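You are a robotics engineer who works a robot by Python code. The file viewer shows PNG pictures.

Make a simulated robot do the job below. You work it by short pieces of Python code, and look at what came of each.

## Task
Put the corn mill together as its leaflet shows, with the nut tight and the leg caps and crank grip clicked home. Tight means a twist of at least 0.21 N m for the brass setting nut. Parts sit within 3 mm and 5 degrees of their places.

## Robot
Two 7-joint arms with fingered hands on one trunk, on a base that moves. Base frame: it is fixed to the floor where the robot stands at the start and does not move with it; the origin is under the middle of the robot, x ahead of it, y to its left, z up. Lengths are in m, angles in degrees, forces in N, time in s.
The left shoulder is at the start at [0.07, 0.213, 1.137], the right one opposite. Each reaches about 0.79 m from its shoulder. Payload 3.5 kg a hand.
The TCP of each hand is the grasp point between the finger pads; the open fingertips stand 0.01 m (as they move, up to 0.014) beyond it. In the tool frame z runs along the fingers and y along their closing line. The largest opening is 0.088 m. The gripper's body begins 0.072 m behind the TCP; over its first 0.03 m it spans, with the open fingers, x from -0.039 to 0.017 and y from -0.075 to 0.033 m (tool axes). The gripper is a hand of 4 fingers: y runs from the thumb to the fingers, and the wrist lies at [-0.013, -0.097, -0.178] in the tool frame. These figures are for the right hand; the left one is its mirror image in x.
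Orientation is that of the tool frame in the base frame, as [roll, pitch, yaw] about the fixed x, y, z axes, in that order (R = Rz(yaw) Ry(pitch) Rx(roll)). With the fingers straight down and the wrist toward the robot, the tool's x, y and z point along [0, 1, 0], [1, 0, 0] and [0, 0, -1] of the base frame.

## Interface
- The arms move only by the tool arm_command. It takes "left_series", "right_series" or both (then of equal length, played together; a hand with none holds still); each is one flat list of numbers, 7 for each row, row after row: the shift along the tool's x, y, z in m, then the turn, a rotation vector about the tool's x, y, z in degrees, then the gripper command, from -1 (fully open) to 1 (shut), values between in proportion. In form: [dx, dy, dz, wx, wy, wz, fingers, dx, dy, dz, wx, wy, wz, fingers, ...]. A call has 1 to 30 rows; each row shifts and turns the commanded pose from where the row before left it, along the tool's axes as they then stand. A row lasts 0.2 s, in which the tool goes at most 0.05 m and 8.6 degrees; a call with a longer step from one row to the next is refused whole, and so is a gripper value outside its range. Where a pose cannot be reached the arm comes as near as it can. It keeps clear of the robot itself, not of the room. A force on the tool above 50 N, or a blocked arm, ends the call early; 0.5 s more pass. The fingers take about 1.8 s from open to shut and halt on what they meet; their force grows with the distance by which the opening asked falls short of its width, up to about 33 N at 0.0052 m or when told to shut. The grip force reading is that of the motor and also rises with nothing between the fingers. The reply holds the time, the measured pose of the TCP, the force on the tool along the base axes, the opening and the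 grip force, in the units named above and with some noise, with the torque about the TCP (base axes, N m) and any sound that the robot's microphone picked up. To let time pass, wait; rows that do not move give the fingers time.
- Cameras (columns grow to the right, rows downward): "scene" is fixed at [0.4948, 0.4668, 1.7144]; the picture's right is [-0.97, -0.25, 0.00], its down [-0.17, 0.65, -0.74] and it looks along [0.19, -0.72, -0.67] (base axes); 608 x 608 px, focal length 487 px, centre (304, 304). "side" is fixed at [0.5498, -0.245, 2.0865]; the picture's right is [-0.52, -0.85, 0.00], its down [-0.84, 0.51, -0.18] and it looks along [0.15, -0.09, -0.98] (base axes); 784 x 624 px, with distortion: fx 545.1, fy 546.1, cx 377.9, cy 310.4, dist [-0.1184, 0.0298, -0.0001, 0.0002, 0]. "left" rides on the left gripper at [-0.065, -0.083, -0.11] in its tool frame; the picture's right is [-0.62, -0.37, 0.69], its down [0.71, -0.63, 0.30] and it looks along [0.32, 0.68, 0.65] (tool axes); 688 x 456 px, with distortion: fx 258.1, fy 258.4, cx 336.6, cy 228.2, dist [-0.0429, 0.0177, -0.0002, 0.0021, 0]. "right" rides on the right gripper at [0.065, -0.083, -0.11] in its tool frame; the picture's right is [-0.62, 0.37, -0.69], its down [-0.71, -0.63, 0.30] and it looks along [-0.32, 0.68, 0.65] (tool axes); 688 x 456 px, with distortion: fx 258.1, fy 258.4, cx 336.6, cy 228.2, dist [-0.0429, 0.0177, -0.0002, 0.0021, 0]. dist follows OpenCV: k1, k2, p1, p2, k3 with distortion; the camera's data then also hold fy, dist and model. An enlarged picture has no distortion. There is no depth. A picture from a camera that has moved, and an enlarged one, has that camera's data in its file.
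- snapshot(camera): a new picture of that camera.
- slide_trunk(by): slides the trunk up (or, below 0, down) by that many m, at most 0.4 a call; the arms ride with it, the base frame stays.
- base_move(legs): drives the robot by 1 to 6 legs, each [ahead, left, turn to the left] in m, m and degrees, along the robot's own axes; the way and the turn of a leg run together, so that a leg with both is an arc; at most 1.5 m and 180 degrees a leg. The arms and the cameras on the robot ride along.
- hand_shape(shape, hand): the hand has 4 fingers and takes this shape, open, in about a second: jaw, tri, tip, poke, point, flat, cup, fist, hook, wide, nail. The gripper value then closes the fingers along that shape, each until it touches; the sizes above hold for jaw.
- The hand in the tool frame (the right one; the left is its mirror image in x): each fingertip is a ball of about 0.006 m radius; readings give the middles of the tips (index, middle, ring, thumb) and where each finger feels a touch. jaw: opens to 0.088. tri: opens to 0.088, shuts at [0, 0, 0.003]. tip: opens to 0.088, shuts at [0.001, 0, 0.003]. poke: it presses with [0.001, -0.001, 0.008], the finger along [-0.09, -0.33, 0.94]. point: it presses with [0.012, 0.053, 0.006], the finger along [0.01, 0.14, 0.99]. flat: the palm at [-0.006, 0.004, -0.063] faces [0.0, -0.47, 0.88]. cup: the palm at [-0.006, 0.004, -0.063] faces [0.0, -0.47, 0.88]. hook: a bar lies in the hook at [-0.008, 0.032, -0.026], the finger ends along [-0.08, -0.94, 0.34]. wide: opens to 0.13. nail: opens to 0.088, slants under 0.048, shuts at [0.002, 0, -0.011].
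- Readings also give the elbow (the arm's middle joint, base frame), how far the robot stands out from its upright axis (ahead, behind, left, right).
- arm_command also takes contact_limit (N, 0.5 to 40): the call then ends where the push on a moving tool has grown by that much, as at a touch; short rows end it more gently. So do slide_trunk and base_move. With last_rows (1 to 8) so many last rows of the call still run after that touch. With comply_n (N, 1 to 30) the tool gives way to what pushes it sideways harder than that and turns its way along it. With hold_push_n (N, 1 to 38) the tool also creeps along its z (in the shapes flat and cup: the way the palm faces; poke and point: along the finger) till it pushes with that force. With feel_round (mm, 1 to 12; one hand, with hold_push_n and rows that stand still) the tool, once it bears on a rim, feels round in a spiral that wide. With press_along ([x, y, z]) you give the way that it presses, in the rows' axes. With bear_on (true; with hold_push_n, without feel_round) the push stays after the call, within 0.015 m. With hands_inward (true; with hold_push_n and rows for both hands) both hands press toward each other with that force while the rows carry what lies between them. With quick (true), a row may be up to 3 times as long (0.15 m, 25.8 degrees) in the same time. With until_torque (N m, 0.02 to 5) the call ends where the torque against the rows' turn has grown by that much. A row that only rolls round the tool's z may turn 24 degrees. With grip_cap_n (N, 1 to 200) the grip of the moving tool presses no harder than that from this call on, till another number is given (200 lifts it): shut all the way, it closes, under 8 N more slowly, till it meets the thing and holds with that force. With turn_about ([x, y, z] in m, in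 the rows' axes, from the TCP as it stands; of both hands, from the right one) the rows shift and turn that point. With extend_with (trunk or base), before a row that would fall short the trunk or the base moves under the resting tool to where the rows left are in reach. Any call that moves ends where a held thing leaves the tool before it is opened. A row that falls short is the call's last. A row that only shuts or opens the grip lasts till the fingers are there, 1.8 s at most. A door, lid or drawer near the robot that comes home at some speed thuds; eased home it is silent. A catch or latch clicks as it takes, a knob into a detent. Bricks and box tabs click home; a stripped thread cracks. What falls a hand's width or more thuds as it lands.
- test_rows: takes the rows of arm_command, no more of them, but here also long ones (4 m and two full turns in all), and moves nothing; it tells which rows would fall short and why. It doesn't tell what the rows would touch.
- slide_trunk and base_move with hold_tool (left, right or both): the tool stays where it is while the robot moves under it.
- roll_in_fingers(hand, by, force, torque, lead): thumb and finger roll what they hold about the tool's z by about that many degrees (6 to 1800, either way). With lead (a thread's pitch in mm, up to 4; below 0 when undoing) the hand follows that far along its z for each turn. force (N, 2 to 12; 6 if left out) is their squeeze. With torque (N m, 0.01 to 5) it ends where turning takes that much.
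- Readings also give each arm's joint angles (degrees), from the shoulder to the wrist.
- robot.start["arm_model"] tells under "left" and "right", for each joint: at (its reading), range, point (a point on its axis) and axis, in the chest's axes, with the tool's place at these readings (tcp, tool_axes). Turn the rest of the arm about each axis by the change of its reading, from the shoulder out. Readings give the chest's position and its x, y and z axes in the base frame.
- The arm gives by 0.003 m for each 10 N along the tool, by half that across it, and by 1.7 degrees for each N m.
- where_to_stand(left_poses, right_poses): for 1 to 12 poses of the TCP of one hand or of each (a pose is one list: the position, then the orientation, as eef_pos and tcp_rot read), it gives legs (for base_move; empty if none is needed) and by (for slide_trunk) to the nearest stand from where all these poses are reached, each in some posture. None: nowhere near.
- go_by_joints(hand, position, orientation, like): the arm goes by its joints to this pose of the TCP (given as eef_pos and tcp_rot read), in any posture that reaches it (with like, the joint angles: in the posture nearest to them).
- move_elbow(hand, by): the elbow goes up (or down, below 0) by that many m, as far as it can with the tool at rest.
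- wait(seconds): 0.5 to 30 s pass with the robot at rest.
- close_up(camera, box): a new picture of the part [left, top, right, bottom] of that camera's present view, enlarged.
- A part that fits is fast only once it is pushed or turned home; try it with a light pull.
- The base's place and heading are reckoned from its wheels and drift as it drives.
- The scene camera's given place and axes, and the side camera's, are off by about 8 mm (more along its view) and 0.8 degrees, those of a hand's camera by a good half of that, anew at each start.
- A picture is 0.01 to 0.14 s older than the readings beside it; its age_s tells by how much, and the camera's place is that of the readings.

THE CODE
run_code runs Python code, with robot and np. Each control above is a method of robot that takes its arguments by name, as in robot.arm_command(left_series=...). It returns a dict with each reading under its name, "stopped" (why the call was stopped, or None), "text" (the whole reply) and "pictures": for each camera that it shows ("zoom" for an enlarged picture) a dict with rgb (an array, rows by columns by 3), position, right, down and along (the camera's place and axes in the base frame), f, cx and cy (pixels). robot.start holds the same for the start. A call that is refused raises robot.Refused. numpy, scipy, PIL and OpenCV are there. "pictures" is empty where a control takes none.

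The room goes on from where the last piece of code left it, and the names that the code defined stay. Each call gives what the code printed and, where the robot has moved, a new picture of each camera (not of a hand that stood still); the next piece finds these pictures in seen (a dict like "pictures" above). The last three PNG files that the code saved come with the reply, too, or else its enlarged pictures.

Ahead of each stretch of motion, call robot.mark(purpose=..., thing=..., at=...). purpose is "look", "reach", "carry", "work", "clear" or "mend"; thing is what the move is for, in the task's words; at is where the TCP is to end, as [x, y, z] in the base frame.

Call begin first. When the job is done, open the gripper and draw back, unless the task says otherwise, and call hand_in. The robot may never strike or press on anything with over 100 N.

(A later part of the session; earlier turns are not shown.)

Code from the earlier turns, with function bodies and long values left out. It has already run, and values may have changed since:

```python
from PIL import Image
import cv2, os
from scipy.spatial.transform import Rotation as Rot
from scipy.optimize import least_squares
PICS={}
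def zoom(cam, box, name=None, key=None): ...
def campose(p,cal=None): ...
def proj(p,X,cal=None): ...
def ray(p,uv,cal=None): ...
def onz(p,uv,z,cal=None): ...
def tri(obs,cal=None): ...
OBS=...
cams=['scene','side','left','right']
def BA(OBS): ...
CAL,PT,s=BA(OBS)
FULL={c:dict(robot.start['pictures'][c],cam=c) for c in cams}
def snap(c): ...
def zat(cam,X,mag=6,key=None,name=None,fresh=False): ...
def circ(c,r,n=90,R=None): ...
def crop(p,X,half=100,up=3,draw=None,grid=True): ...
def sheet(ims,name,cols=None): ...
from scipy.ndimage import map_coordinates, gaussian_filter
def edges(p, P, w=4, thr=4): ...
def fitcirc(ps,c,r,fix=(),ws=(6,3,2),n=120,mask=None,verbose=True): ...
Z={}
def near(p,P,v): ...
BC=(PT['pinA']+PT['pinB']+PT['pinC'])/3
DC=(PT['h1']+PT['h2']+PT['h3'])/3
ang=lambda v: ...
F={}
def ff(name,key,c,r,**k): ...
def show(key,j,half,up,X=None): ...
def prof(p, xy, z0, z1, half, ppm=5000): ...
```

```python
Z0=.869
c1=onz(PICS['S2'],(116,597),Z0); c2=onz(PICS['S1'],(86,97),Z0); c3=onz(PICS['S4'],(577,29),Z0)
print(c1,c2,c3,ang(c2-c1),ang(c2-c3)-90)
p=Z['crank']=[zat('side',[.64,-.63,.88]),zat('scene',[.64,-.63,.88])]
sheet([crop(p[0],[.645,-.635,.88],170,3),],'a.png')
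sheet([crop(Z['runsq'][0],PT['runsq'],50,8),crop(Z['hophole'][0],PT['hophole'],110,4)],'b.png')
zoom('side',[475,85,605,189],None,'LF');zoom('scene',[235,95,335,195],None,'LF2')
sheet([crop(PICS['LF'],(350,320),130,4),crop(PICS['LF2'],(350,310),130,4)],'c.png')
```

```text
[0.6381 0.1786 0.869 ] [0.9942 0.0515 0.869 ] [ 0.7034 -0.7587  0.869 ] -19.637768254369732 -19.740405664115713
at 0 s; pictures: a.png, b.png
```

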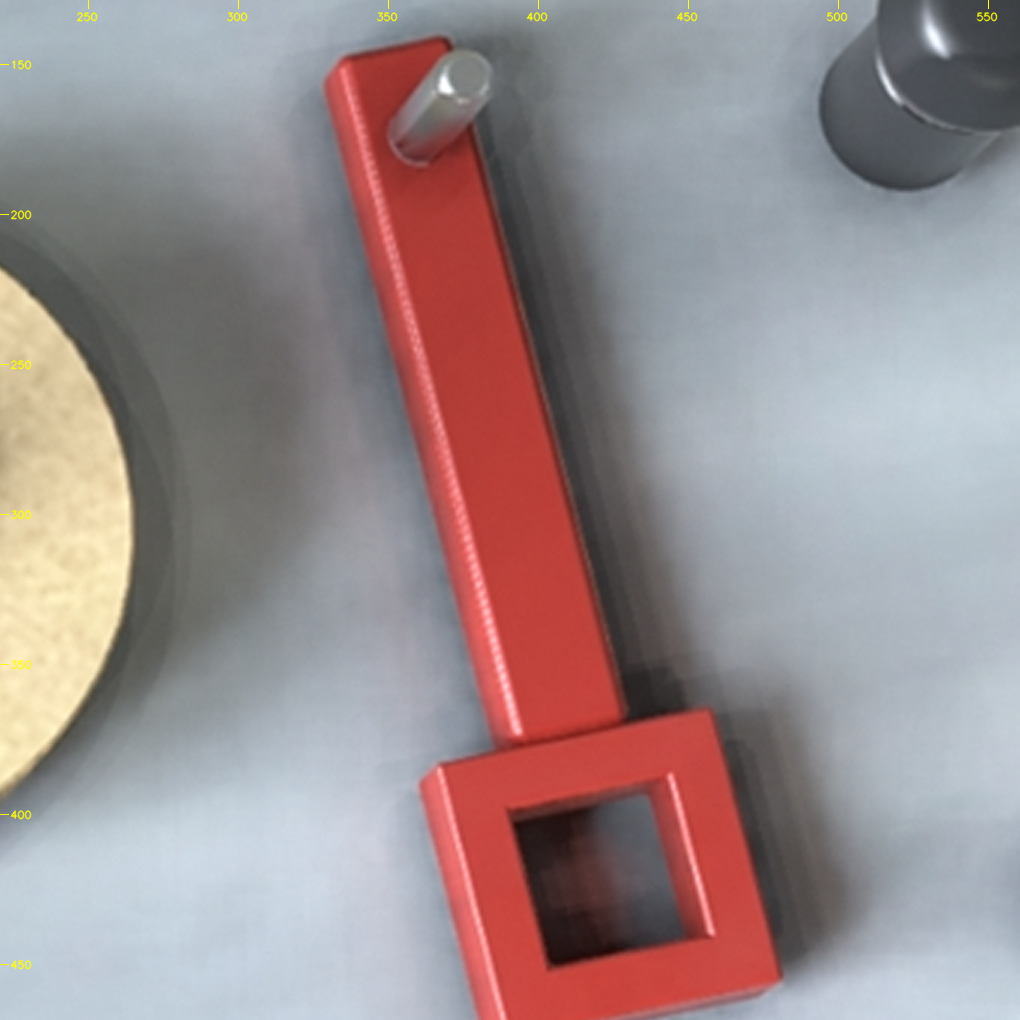

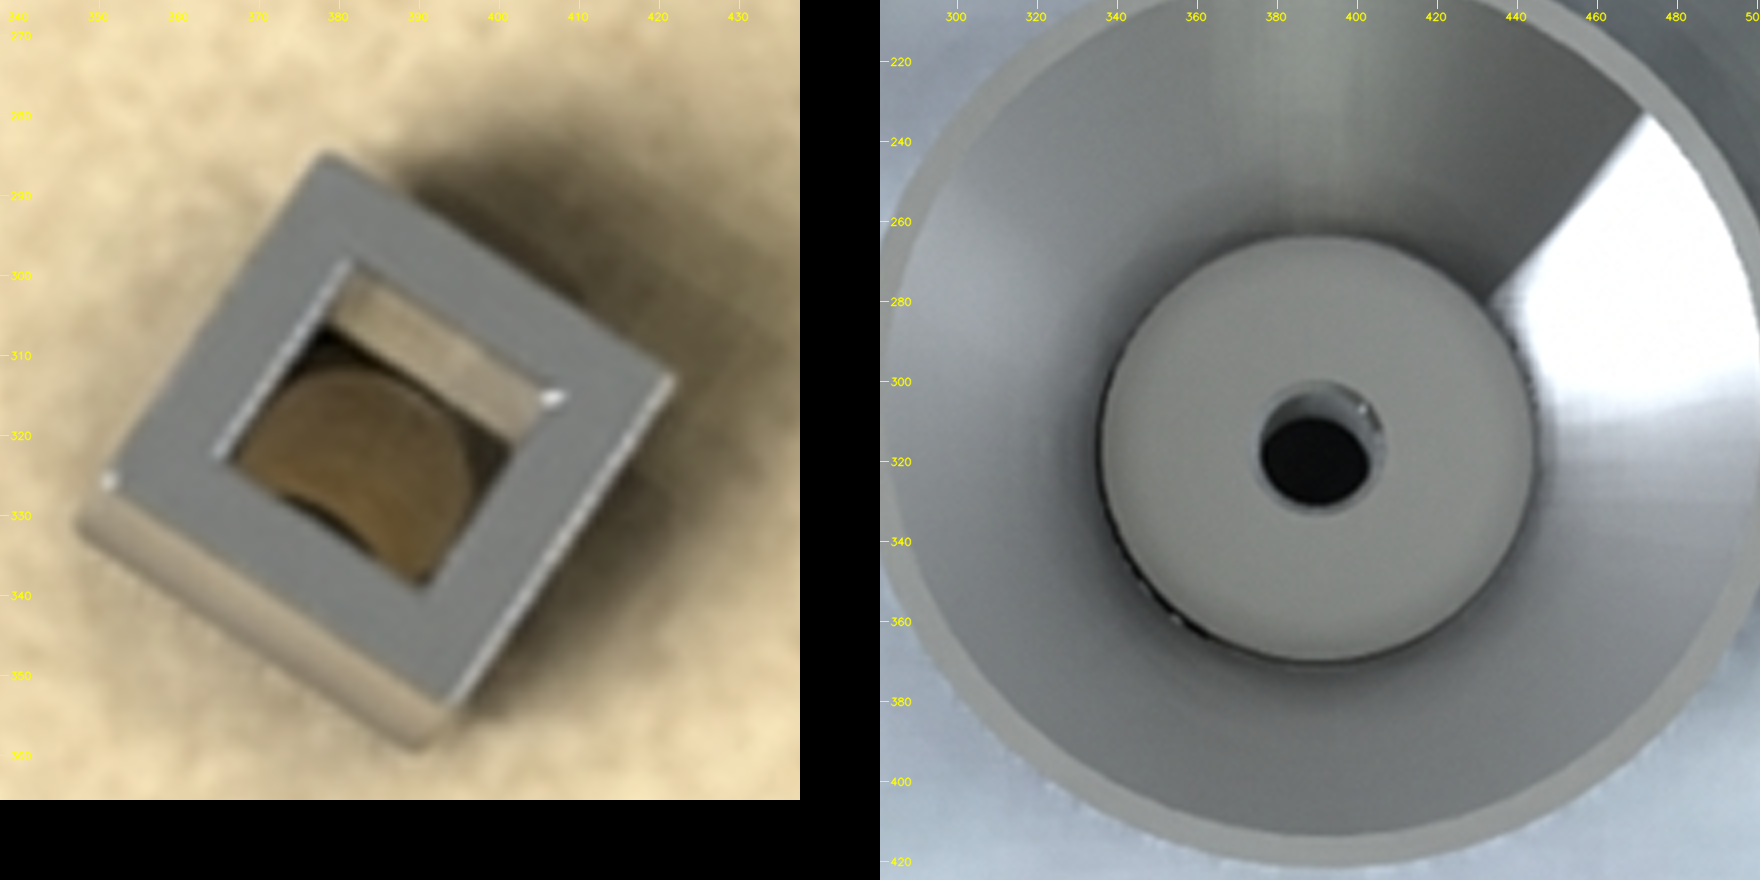

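View /workdir/runs/start0/c.png

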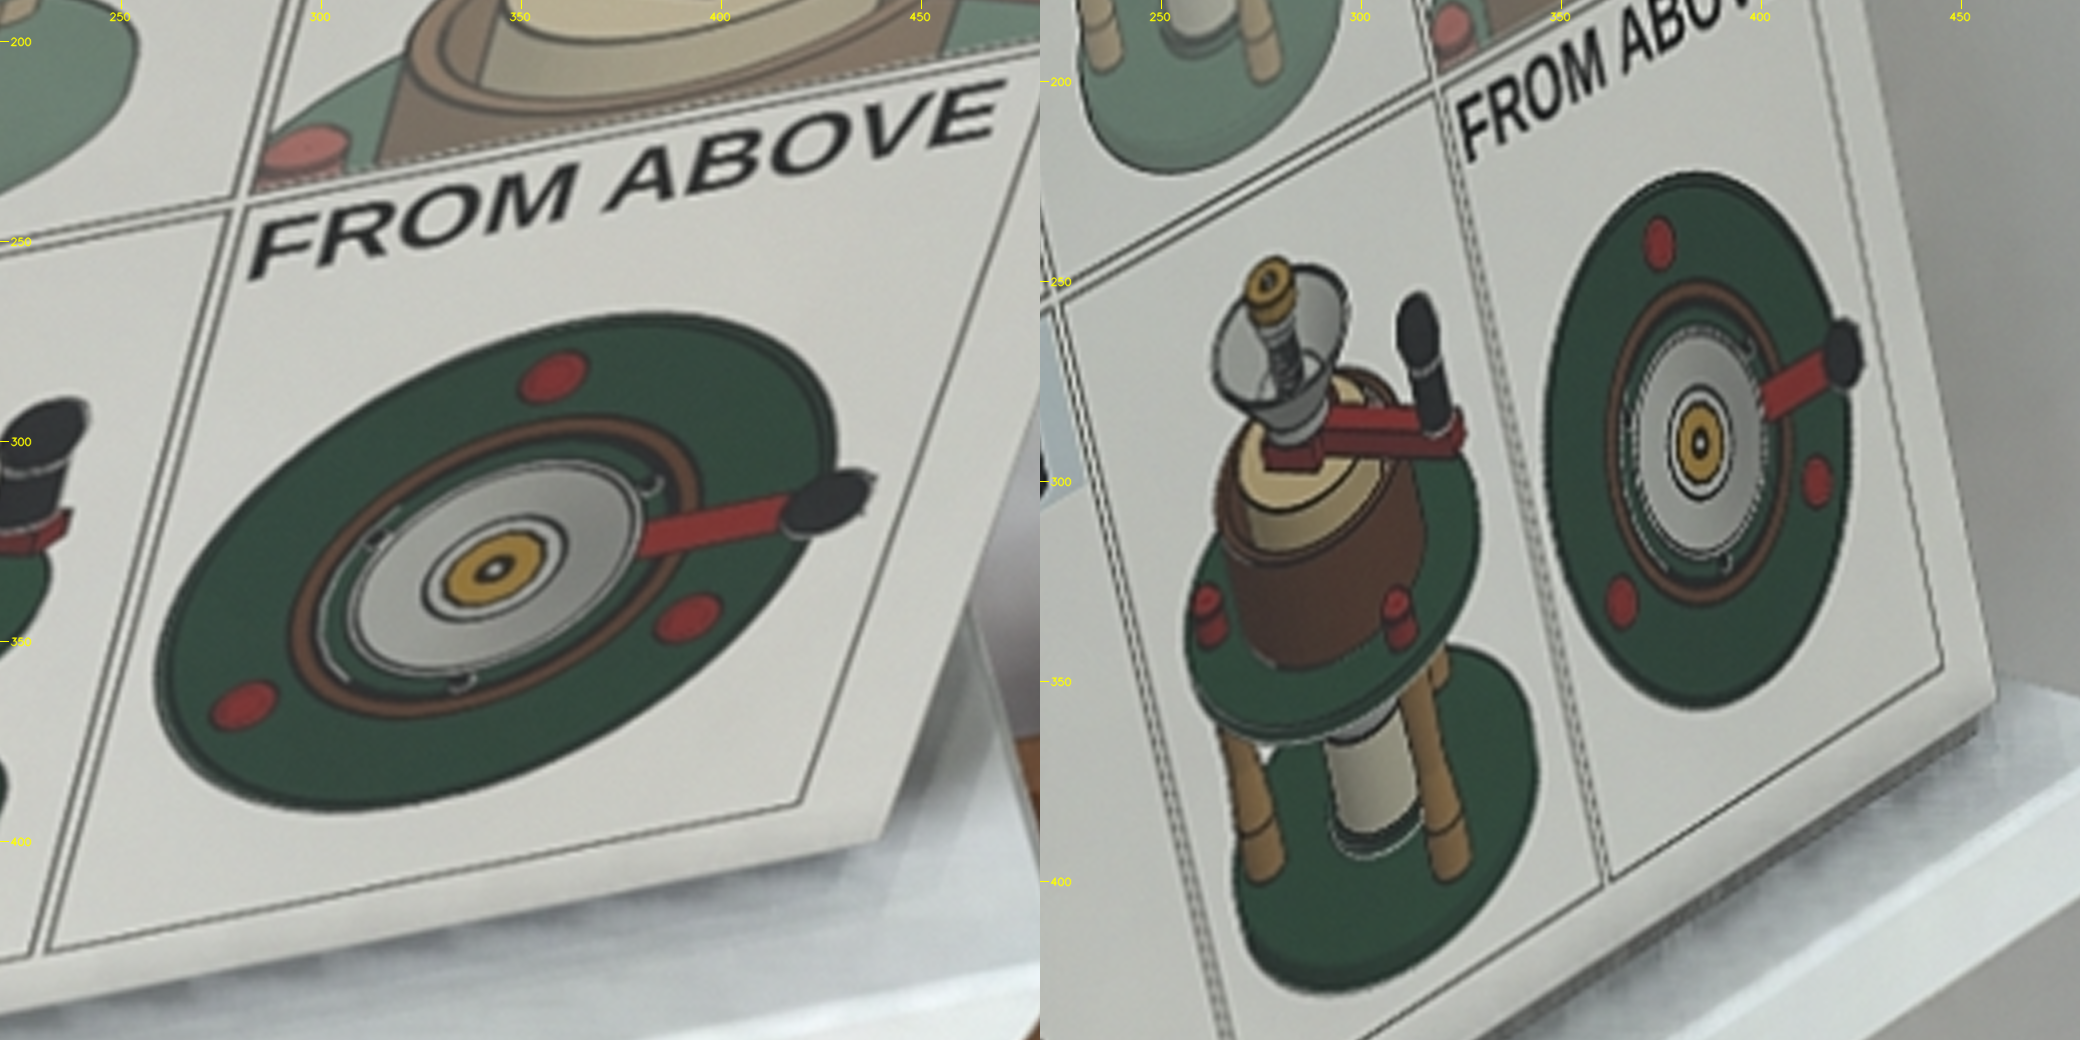

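```python
sq=np.array([onz(Z['runsq'][0],uv,.907) for uv in [(378.5,284.3),(422.5,312.5),(394.3,354.3),(350,326)]]); print(sq.mean(0),[ (np.linalg.norm(sq[i]-sq[i-1]).round(4),ang(sq[i]-sq[i-1]).round(1)) for i in range(4)])
cq=np.array([onz(Z['crank'][0],uv,.8805) for uv in [(390,398.3),(444.5,386.3),(459,441),(403.5,452)]]); print(cq.mean(0),[ (np.linalg.norm(cq[i]-cq[i-1]).round(4),ang(cq[i]-cq[i-1]).round(1)) for i in range(4)])
print(np.linalg.norm((PT['crankpin']-cq.mean(0))[:2]),ang(PT['crankpin']-cq.mean(0)))
AM=robot.start['arm_model']
def RT(psi,tau=0,pit=0):
    return Rot.from_euler('z',psi,degrees=True).as_matrix()@np.array([[0,1,0],[1,0,0],[0,0,-1.]])@Rot.from_euler('y',tau,degrees=True).as_matrix()@Rot.from_euler('x',pit,degrees=True).as_matrix()
def fk(h,q):
    m=AM[h]; R=np.eye(3); t=np.zeros(3); P=[];A=[]
    for i in range(7):
        a=np.array(m['axis'][i]); a=a/np.linalg.norm(a); p=np.array(m['point'][i])
        P.append(R@p+t);A.append(R@a)
        Ri=Rot.from_rotvec(a*np.radians(q[i]-m['at'][i])).as_matrix()
        t=t+R@(p-Ri@p); R=R@Ri
    return R@np.array(m['tcp'])+t, R@np.array(m['tool_axes']).T, np.array(P),np.array(A)
def ik(h,p,R,q0,margin=5,it=60):
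    lo,hi=np.array(AM[h]['range']).T; lo=lo+margin;hi=hi-margin; q=np.clip(np.array(q0,float),lo,hi)
    for k in range(it):
        x,Rx,P,A=fk(h,q); e=np.r_[p-x,.2*Rot.from_matrix(R@Rx.T).as_rotvec()]
        if np.linalg.norm(e)<3e-4: return q,True
        J=np.vstack([np.cross(A,x-P).T,.2*A.T]); act=np.ones(7,bool)
        for _ in range(3):
            Ja=J*act; dq=Ja.T@np.linalg.solve(Ja@Ja.T+2e-4*np.eye(6),e)
            bad=((q<=lo+1e-6)&(dq<0))|((q>=hi-1e-6)&(dq>0))
            if not bad.any(): break
            act&=~bad
        dq=np.degrees(dq); dq*=min(1,15/max(np.abs(dq).max(),1e-9)); q=np.clip(q+dq,lo,hi)
    return q,False
TH=-19.7
Rtab=Rot.from_euler('z',TH,degrees=True).as_matrix()
for n in PT: print(n,Rtab.T@PT[n])
print('BC',Rtab.T@BC,'corner',Rtab.T@c1)
```

```text
[ 0.6906 -0.5517  0.907 ] [(np.float64(0.0197), np.float64(-66.3)), (np.float64(0.0197), np.float64(-155.5)), (np.float64(0.0197), np.float64(113.9)), (np.float64(0.0198), np.float64(24.7))]
[ 0.5985 -0.6192  0.8805] [(np.float64(0.0216), np.float64(-20.0)), (np.float64(0.0219), np.float64(-109.1)), (np.float64(0.0221), np.float64(160.5)), (np.float64(0.0221), np.float64(69.7))]
0.10060981438028521 -19.689291267436243
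cup [0.8774 0.3507 0.9191]
sieve [0.8689 0.2146 0.8886]
bwash [0.8478 0.1509 0.8732]
kwash [0.8057 0.3567 0.8735]
hoop [0.7641 0.2736 0.9155]
pinA [0.7552 0.131  0.9061]
pinB [0.6201 0.1225 0.9062]
pinC [0.6955 0.0093 0.9062]
leg1 [0.8655 0.0886 0.9946]
leg2 [0.8658 0.0336 0.9935]
leg3 [ 0.8656 -0.0217  0.9937]
stone [0.6396 0.3176 0.8905]
nut [0.6474 0.235  0.8821]
cap1 [0.5615 0.3669 0.8901]
cap2 [ 0.7874 -0.0423  0.887 ]
cap3 [ 0.6794 -0.4512  0.8875]
hophole [ 0.8295 -0.1339  0.8826]
runsq [ 0.8371 -0.2876  0.9069]
crankpin [ 0.8728 -0.3812  0.9076]
grip [ 0.8645 -0.4459  0.9192]
spring [ 0.7583 -0.4497  0.8931]
h1 [ 0.7233 -0.3222  0.8759]
h2 [ 0.6042 -0.3872  0.8759]
h3 [ 0.6072 -0.2518  0.8757]
d1 [ 0.6678 -0.3616  0.8826]
d2 [ 0.6694 -0.28    0.8822]
d3 [ 0.5979 -0.3194  0.8817]
spin [ 0.6451 -0.3206  1.0127]
BC [0.6903 0.0876 0.9062] corner [0.5405 0.3832 0.869 ]
at 0 s; pictures: none, as the robot has not moved
```

```python
import time
def T_(n,z): v=Rtab.T@(PT[n] if isinstance(n,str) else n); return np.array([v[0],v[1],z])
KEY=[('left','cup',T_('cup',.905),0),('left','sieve',T_('sieve',.883),0),('left','ctr.92',T_(BC,.92),0),('left','cap1',T_('cap1',.878),0),('left','pinB1.0',T_('pinB',1.0),0),
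('left','stone',T_('stone',.887),-30),('left','ctr1.17t',T_(BC,1.17),-30),('left','ctr1.02t',T_(BC,1.02),-30),('left','bwash',T_('bwash',.875),0),('left','kwash',T_('kwash',.875),0),('left','ctr1.15',T_(BC,1.15),0),
('right','leg1',T_('leg1',.96),0),('right','pinA',T_('pinA',1.0),0),('right','pinB',T_('pinB',1.0),0),('right','spin',T_('spin',.97),0),('right','ctr1.15',T_(BC,1.15),0),('right','runner',T_('runsq',.89),30),('right','ctr1.17t',T_(BC,1.17),30),
('right','grip',T_('grip',.9),0),('right','hopper',T_('hophole',.9),0),('right','cap3',T_('cap3',.878),0),('right','crank',T_((cq.mean(0)*.6+PT['crankpin']*.4),.876),0)]
SEEDS={'left':[AM['left']['at'],[30,40,-20,80,0,0,0],[90,60,0,80,30,0,0]],'right':[[149.6,-3.9,-35.7,88.1,-34.4,-24.1,-3.1],[30,40,20,80,0,0,0],[90,60,0,80,-30,0,0]]}
def span(h,p,tau,psis=range(-120,121,15)):
    out=''
    for ps in psis:
        ok=False
        for q0 in SEEDS[h]:
            q,ok=ik(h,p,RT(ps,tau),q0,it=30)
            if ok: break
        out+=('#' if ps else '0') if ok else '.'
    return out
t0=time.time()
for d,v0,dz in [(.22,0,0.0),(.22,0,.12)]:
    print(d,v0,dz)
    for h,n,p,tau in KEY: print('  %-6s %-9s'%(h,n),span(h,p-[d,v0,1.136+dz],tau))
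print(time.time()-t0)
```

```text
0.22 0 0.0
  left   cup       .....###0######..
  left   sieve     ...#####0######..
  left   ctr.92    ########0#####...
  left   cap1      ########.....####
  left   pinB1.0   #######..########
  left   stone     ########0###..###
  left   ctr1.17t  .#######0######..
  left   ctr1.02t  ########0######..
  left   bwash     ..######0####....
  left   kwash     ..######0########
  left   ctr1.15   ########0####....
  right  leg1      ........0####....
  right  pinA      .........#######.
  right  pinB      ........0########
  right  spin      ########0########
  right  ctr1.15   ........0########
  right  runner    ########0##......
  right  ctr1.17t  .....###0######..
  right  grip      ..######0##......
  right  hopper    ....####0#######.
  right  cap3      ########0########
  right  crank     ########0#####...
0.22 0 0.12
  left   cup       ......##0#####...
  left   sieve     ....####0#####...
  left   ctr.92    ########0#####...
  left   cap1      ########0########
  left   pinB1.0   ########0########
  left   stone     ########0########
  left   ctr1.17t  ########0######..
  left   ctr1.02t  ########0#####...
  left   bwash     ...#####0###.....
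  left   kwash     ....####0#######.
  left   ctr1.15   ########0#####...
  right  leg1      ........0.##.....
  right  pinA      ........0#######.
  right  pinB      .........########
  right  spin      ########0########
  right  ctr1.15   .......#0########
  right  runner    ########0#.......
  right  ctr1.17t  .....###0#######.
  right  grip      ...#####0#.......
  right  hopper    ....####0######..
  right  cap3      ########0########
  right  crank     .#######0####....
5.619674444198608
at 0 s; pictures: none, as the robot has not moved
```

```python
ST=dict(robot.start)
def pose(h,st=None):
    st=st or ST
    return np.array(st[h+'_eef_pos'],float),Rot.from_euler('xyz',st[h+'_tcp_rot'],degrees=True).as_matrix()
def toolpts(h,P,st=None):
    p,R=pose(h,st); return p+np.atleast_2d(P)@R.T
ims=[]
for h in ['right','left']:
    sx=1 if h=='right' else -1
    tips=toolpts(h,ST[h+'_fingertips']); oth=toolpts(h,[[sx*.065,-.083,-.11],[-sx*.013,-.097,-.178],[0,0,0],[-sx*.006,.004,-.063]])
    for c in ['scene','side']:
        p=zat(c,toolpts(h,[0,-.04,-.09])[0],3.3); ims.append(crop(p,toolpts(h,[0,-.04,-.09])[0],300,1,[(tips,(255,0,0)),(oth,(0,255,0))]))
sheet(ims,'a.png',2)
ims=[]
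for h in ['right','left']:
    tips=toolpts(h,ST[h+'_fingertips'])
    p=zat(h,tips[:3].mean(0),6,h+'tipsF'); ims.append(crop(p,(344,226),220,1.5,[(tips,(255,0,0))]))
    p=zat(h,tips[3],6,h+'tipsT'); ims.append(crop(p,(344,226),220,1.5,[(tips,(255,0,0))]))
sheet(ims,'b.png',2)
```

```text
at 0 s; pictures: a.png, b.png
```

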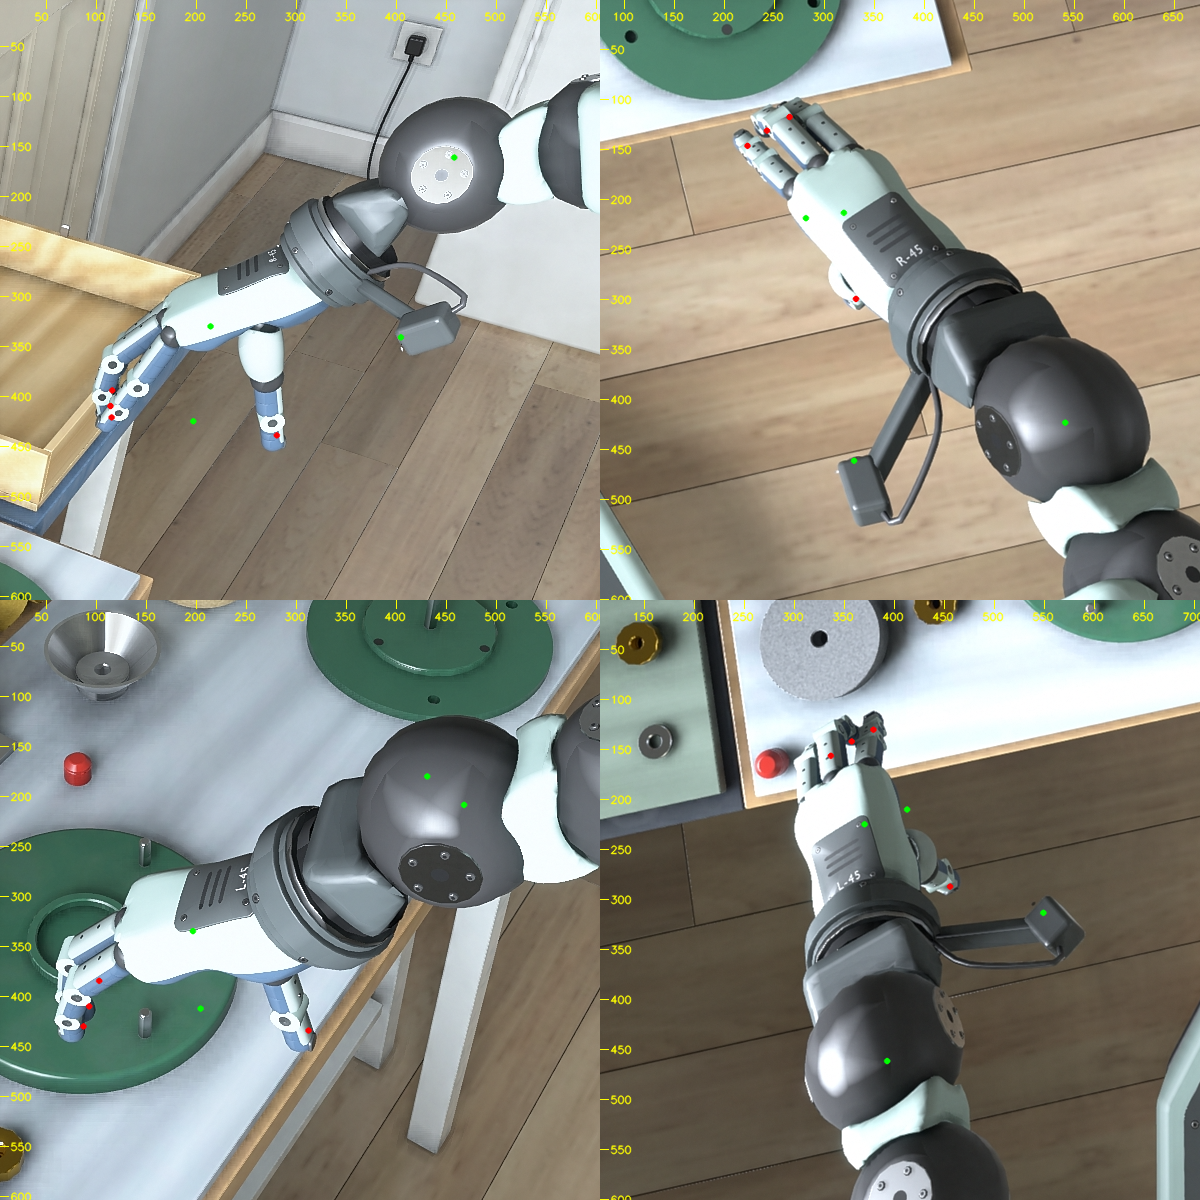

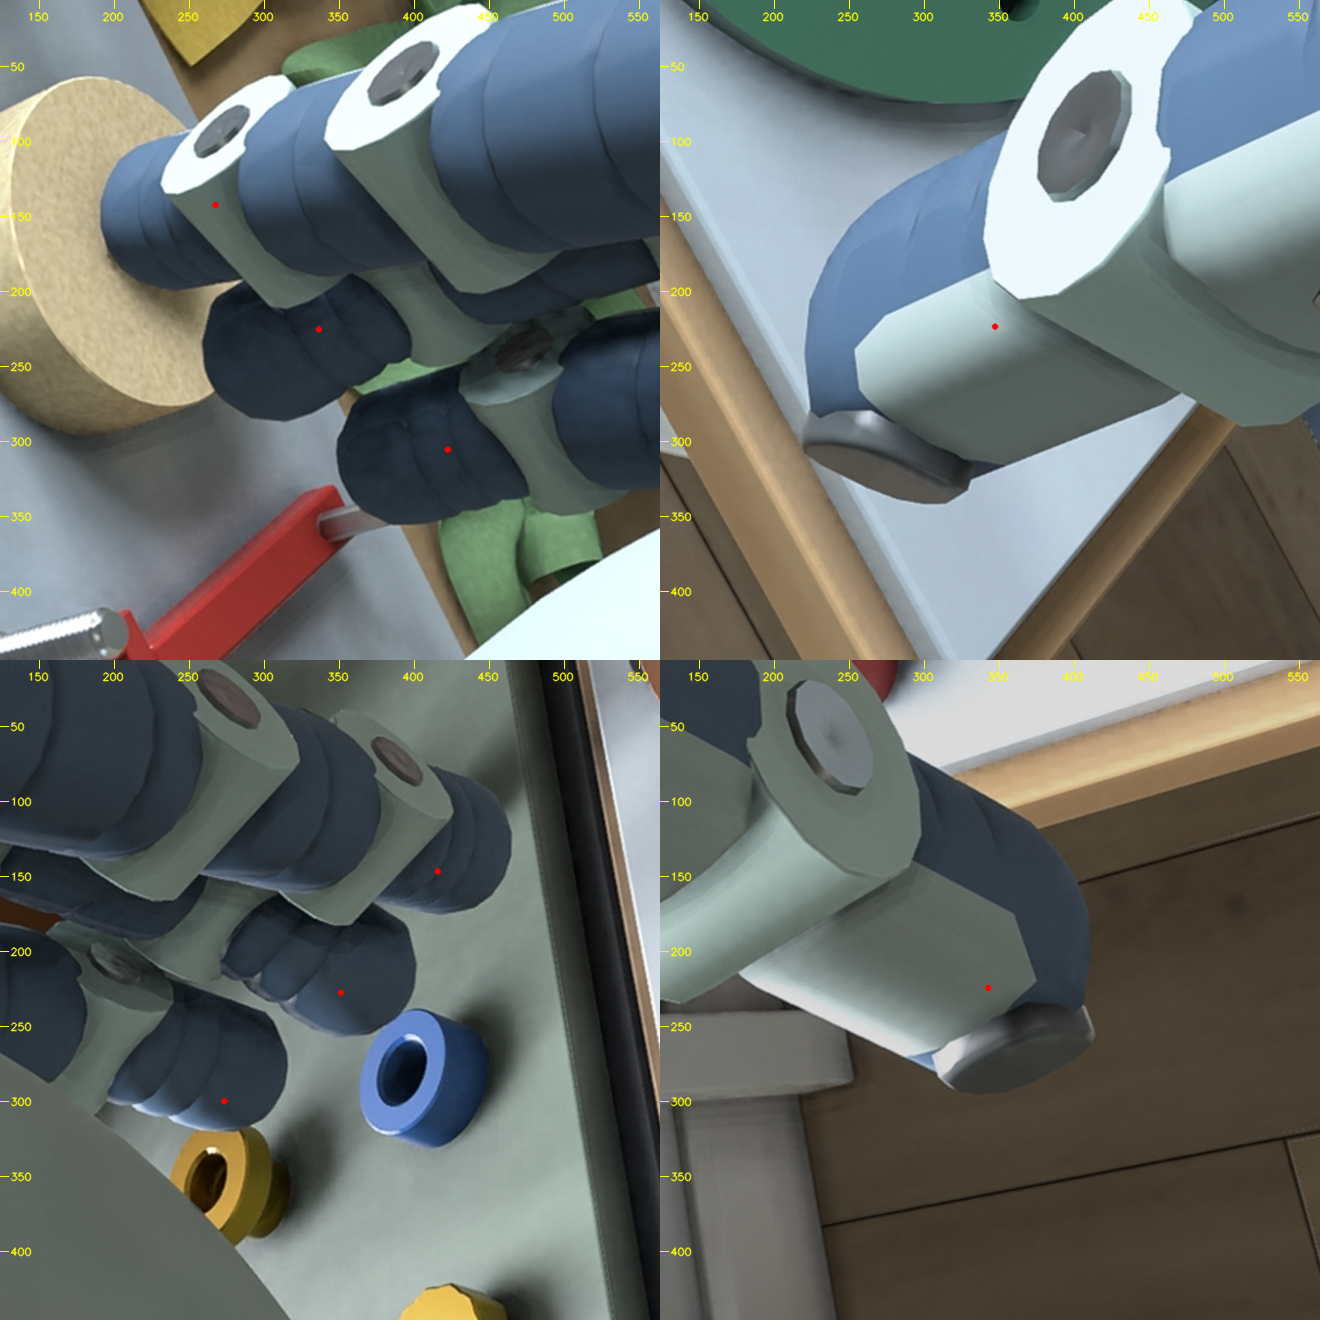

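```python
TIPN={'right':np.array([[0.005,0.049,0.002],[-0.009,0.05,0.003],[-0.023,0.05,0],[0,-0.05,0.001]])}
TIPN['left']=TIPN['right']*[-1,1,1]
TIPOBS=[]
for h,k,i,uv,sg in [('right','righttipsF',0,(241,148),6),('right','righttipsF',1,(309,236),6),('right','righttipsF',2,(398,306),6),('right','righttipsT',3,(290,235),15),
                 ('left','lefttipsF',0,(415,125),6),('left','lefttipsF',1,(351,206),6),('left','lefttipsF',2,(267,271),6),('left','lefttipsT',3,(341,205),15)]:
    TIPOBS.append((k,toolpts(h,TIPN[h][i])[0],np.array(uv,float),sg))
for p in PICS.values(): p['ep']=0
for v in Z.values():
    for p in v: p['ep']=0
LOG=[]
def upd(r,show=True):
    global ST
    ST=dict(ST); ST.update({k:v for k,v in r.items() if k not in('pictures',)}); LOG.append(r['text'])
    if show: rep(r)
    return r
KNOWN=set(robot.start.keys())
def hang(R):
    y=R[:,1]; psi=ang(y); M=RT(psi).T@R; e=Rot.from_matrix(M).as_euler('XYZ',degrees=True)
    return np.round([psi-TH,e[1],e[0]],2)
def rep(r,hs=('left','right')):
    print('t',r.get('t'),'stopped:',r.get('stopped'),{k:v for k,v in r.items() if k not in KNOWN})
    for h in hs:
        if h+'_eef_pos' in r:
            p,R=pose(h,r); print(' ',h,p,'psi,tau,pit',hang(R),'F',r[h+'_wrist_force'],'T',r[h+'_wrist_torque'],'w',r[h+'_width'],'gf',r[h+'_finger_force'],'q',np.round(r[h+'_joint angles']).astype(int).tolist())
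goal=Rtab@np.array([.24,.02,0])-[.0017,.0049,0]
th=np.radians(TH); leg=Rot.from_euler('z',-th/2).as_matrix()@goal/(np.sin(th/2)/(th/2)); print(goal,leg)
robot.mark(purpose='reach',thing='corn mill parts on the bench',at=[0.79,-0.22,1.18])
r=upd(robot.base_move(legs=[[float(leg[0]),float(leg[1]),TH]])); print(r['robot x, y, heading'])
r=upd(robot.slide_trunk(by=0.08)); print(r['text'])
```

```text
[ 0.231 -0.067  0.   ] [ 0.2402 -0.0266  0.    ]
t 2.6 stopped: None {}
  left [ 0.7777 -0.236   1.098 ] psi,tau,pit [-0.4  0.   0.2] F [0.4, 0.5, 0.1] T [0.02, 0.01, 0.0] w 0.0877 gf 0.1 q [150, -4, 36, 88, 34, -24, 3]
  right [ 0.4323 -0.5938  1.1501] psi,tau,pit [-0.4  0.1  0.2] F [0.1, 0.6, -0.6] T [-0.01, 0.0, -0.01] w 0.0874 gf 0.1 q [170, -4, -68, 115, -54, -31, -23]
[0.2343, -0.0723, -20.2]
t 4.2 stopped: None {}
  left [ 0.7785 -0.2365  1.1752] psi,tau,pit [-0.4  0.   0.3] F [-0.3, 0.0, -0.7] T [0.0, -0.03, 0.01] w 0.0877 gf 0.2 q [150, -4, 36, 88, 34, -24, 3]
  right [ 0.4341 -0.5954  1.2282] psi,tau,pit [-0.4  0.1  0.3] F [0.1, 0.0, 0.6] T [0.01, -0.02, 0.0] w 0.0874 gf 0.1 q [170, -4, -68, 115, -54, -31, -23]
t: 4.2
left_eef_pos: [0.7785, -0.2365, 1.1752]
left_tcp_rot: [-179.7, 0.0, 69.9]
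left_wrist_force: [-0.3, 0.0, -0.7]
left_wrist_torque: [0.0, -0.03, 0.01]
left_width: 0.0877
left_finger_force: 0.2
left_shape: jaw
left_fingertips: [[-0.0045, 0.0496, 0.0015], [0.0098, 0.0505, 0.0025], [0.0231, 0.0495, -0.0006], [-0.0005, -0.0501, -0.0001]]
left_joint angles: [149.5, -3.9, 35.6, 88.1, 34.3, -24.1, 3.1]
left_elbow: [0.5149, 0.0163, 1.456]
right_eef_pos: [0.4341, -0.5954, 1.2282]
right_tcp_rot: [-179.7, -0.1, 69.9]
right_wrist_force: [0.1, 0.0, 0.6]
right_wrist_torque: [0.01, -0.02, 0.0]
right_width: 0.0874
right_finger_force: 0.1
right_shape: jaw
right_fingertips: [[0.0051, 0.0488, 0.002], [-0.0089, 0.0499, 0.0027], [-0.0233, 0.0498, 0.0001], [0.0007, -0.0499, 0.0015]]
right_joint angles: [169.6, -3.6, -67.6, 115.0, -54.2, -30.7, -22.7]
right_elbow: [0.2837, -0.3227, 1.5063]
trunk travel left (down, up): [-0.78, 0.06]
robot x, y, heading: [0.2343, -0.0722, -20.2]
stands out: [0.635, 0.265, 0.272, 0.485]
chest position: [0.2355, -0.0716, 1.2178]
chest axes: [[0.9392, -0.3435, -0.0027], [0.3435, 0.9392, 0.0011], [0.0022, -0.002, 1.0]]
at 4 s; pictures: scene, right, left, side
```

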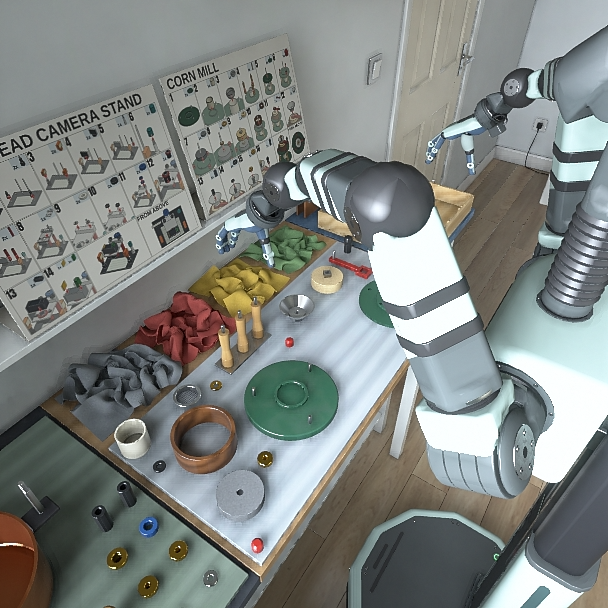

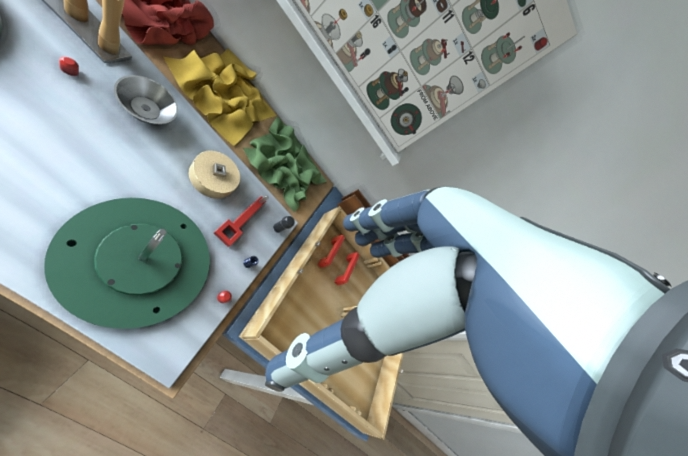

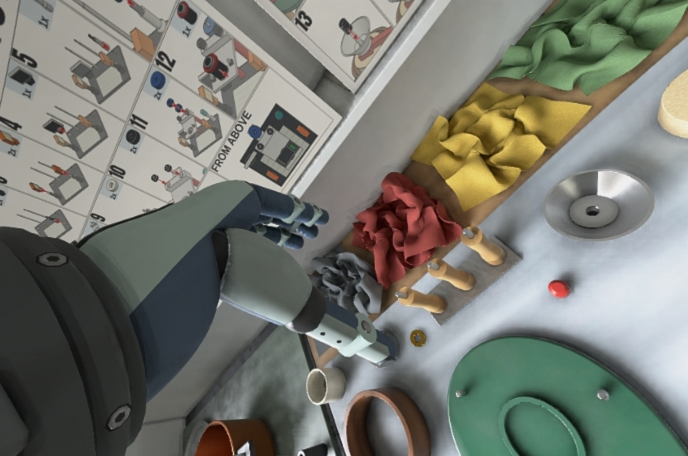

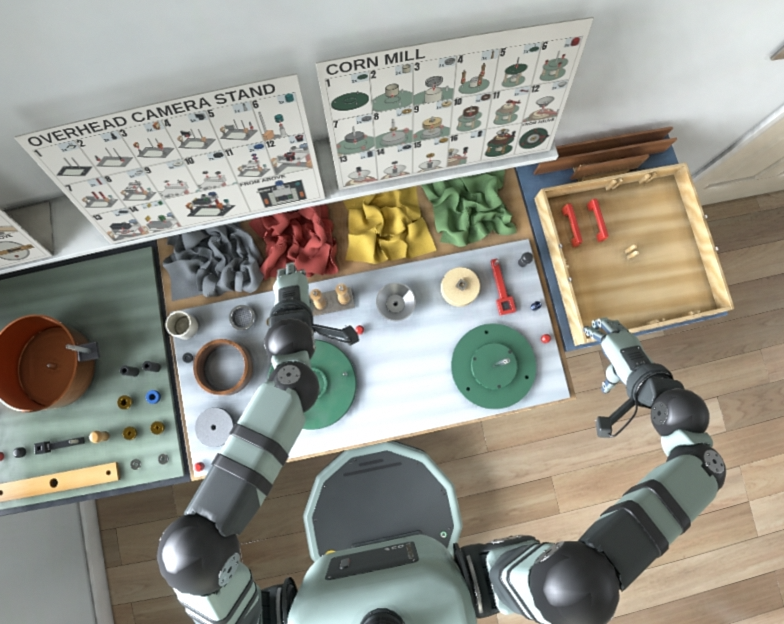

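```python
G=np.zeros(3)   # floor frame -> odometry frame after the drive (dx,dy,dyaw about the mill)
G0=np.array([.68,-.15,0])
VD={}           # per-view pose offsets
def campose(p,cal=None,g=None,vd=None):
    cal=CAL if cal is None else cal; g=G if g is None else g; vd=VD if vd is None else vd
    if '_R' not in p:
        U,_,Vt=np.linalg.svd(np.array([p['right'],p['down'],p['along']]).T); p['_R']=U@Vt
    R=p['_R']; d=cal[p['cam']]
    if p.get('view') in vd: d=d+vd[p['view']]
    o=np.array(p['position'])+R@d[:3]; R=R@cv2.Rodrigues(np.array(d[3:],float))[0]
    if p['cam'] in('scene','side') or p.get('ep',1)==0:
        c,s_=np.cos(g[2]),np.sin(g[2]); Rg=np.array([[c,-s_,0],[s_,c,0],[0,0,1]])
        o=Rg@(o-G0)+G0+[g[0],g[1],0]; R=Rg@R
    return o,R
for p in PICS.values():
    if p['cam'] in('left','right'): p['view']=p['cam']+'0'
CIR={'h1':.0046,'h2':.0046,'h3':.0046,'d1':.0039,'d2':.0039,'d3':.0039}
for n,k in dict(stoneT='stone',runnerT='runner',hopperI='hopper',ringO='ringO',sieveO='sieveO',hoopO='hoopO',deckO='deck',cupO='cupO',bwashO='bwash',kwashO='kwash').items():
    PT[n]=F[k][1][:3].copy(); CIR[n]=F[k][1][3]
for n in ['pinA','pinB','pinC','leg1','leg2','leg3','crankpin']: CIR[n]=.0026
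CIR['spin']=.003
for n in ['cap1','cap2','cap3']: CIR[n]=.006
def grads(p):
    if 'gx' not in p:
        sm=np.stack([gaussian_filter(p['rgb'][...,i].astype(np.float32),1.0) for i in range(3)]); p['gy'],p['gx']=np.gradient(sm,axis=(1,2))
    return p['gx'],p['gy']
def meas2d(p,c,r,S=12,n=72,R=None):
    gx,gy=grads(p); q=proj(p,circ(c,r,n,R)); c2=proj(p,np.array(c)); H,W=p['rgb'].shape[:2]
    t=np.roll(q,-1,0)-np.roll(q,1,0); t/=np.linalg.norm(t,axis=1)[:,None]; nn=np.stack([t[:,1],-t[:,0]],1)
    def score(sh):
        P=(q[None]+sh[:,None]).astype(np.float32); a=0
        for i in range(3):
            a=a+(cv2.remap(gx[i],P[...,0],P[...,1],cv2.INTER_LINEAR)*nn[:,0]+cv2.remap(gy[i],P[...,0],P[...,1],cv2.INTER_LINEAR)*nn[:,1])**2
        return (a**.25).mean(1)
    g=np.arange(-S,S+.1,1.); sh=np.stack(np.meshgrid(g,g),-1).reshape(-1,2); b=sh[score(sh).argmax()]
    g=np.arange(-1,1.01,.125); sh=b+np.stack(np.meshgrid(g,g),-1).reshape(-1,2); sc=score(sh); b=sh[sc.argmax()]
    return c2+b,q+b,sc.max()
def survey(cam,names,view,S=20,png='a.png',cols=6):
    snap(cam); FULL[cam]['view']=view; out={}; ims=[]
    for n in names:
        Fp=FULL[cam]; H,W=Fp['rgb'].shape[:2]; q=proj(Fp,circ(PT[n],CIR[n],24)); ext=np.ptp(q,axis=0)
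        mag=min(6,.8*W/ext[0],.8*H/ext[1]); key=f'{view}_{n}'
        p=zat(cam,PT[n],max(mag,1.05),key); p['view']=view
        if cam in('scene','side'): p.pop('view')
        uv,qq,sc=meas2d(p,PT[n],CIR[n],S); out[n]=(key,uv)
        half=int(max(np.ptp(qq,axis=0).max()*.6,30)); im=crop(p,uv,half,110/half,[qq[::2],(proj(p,PT[n])[None],(0,255,0)),(uv[None],(255,0,0))],grid=False)
        cv2.putText(im,n,(3,14),0,.5,(255,255,0),1,cv2.LINE_AA); ims.append(im)
    sheet(ims,png,min(cols,len(ims))); return out
def addobs(out,skip=(),sg=1.0):
    for n,(k,uv) in out.items():
        if n not in skip: OBS2.append((n,k,np.array(uv,float),sg))
OBS2=[]
oL=survey('left',['hopperI','cap2','pinA','pinC','ringO','bwashO','leg1','leg2','leg3','cupO'],'left1',30,'a.png',5)
oR=survey('right',['h1','h2','h3','d1','d2','d3','spin','runnerT','hopperI','cap2','cap3','crankpin'],'right1',30,'b.png')
oS=survey('side',['h1','h2','h3','d1','d2','d3','spin','runnerT','hopperI','cap2','cap3','crankpin','stoneT','sieveO','hoopO','cupO','kwashO','cap1'],'side1',5,'c.png')
```

```text
at 4 s; pictures: a.png, b.png, c.png
```

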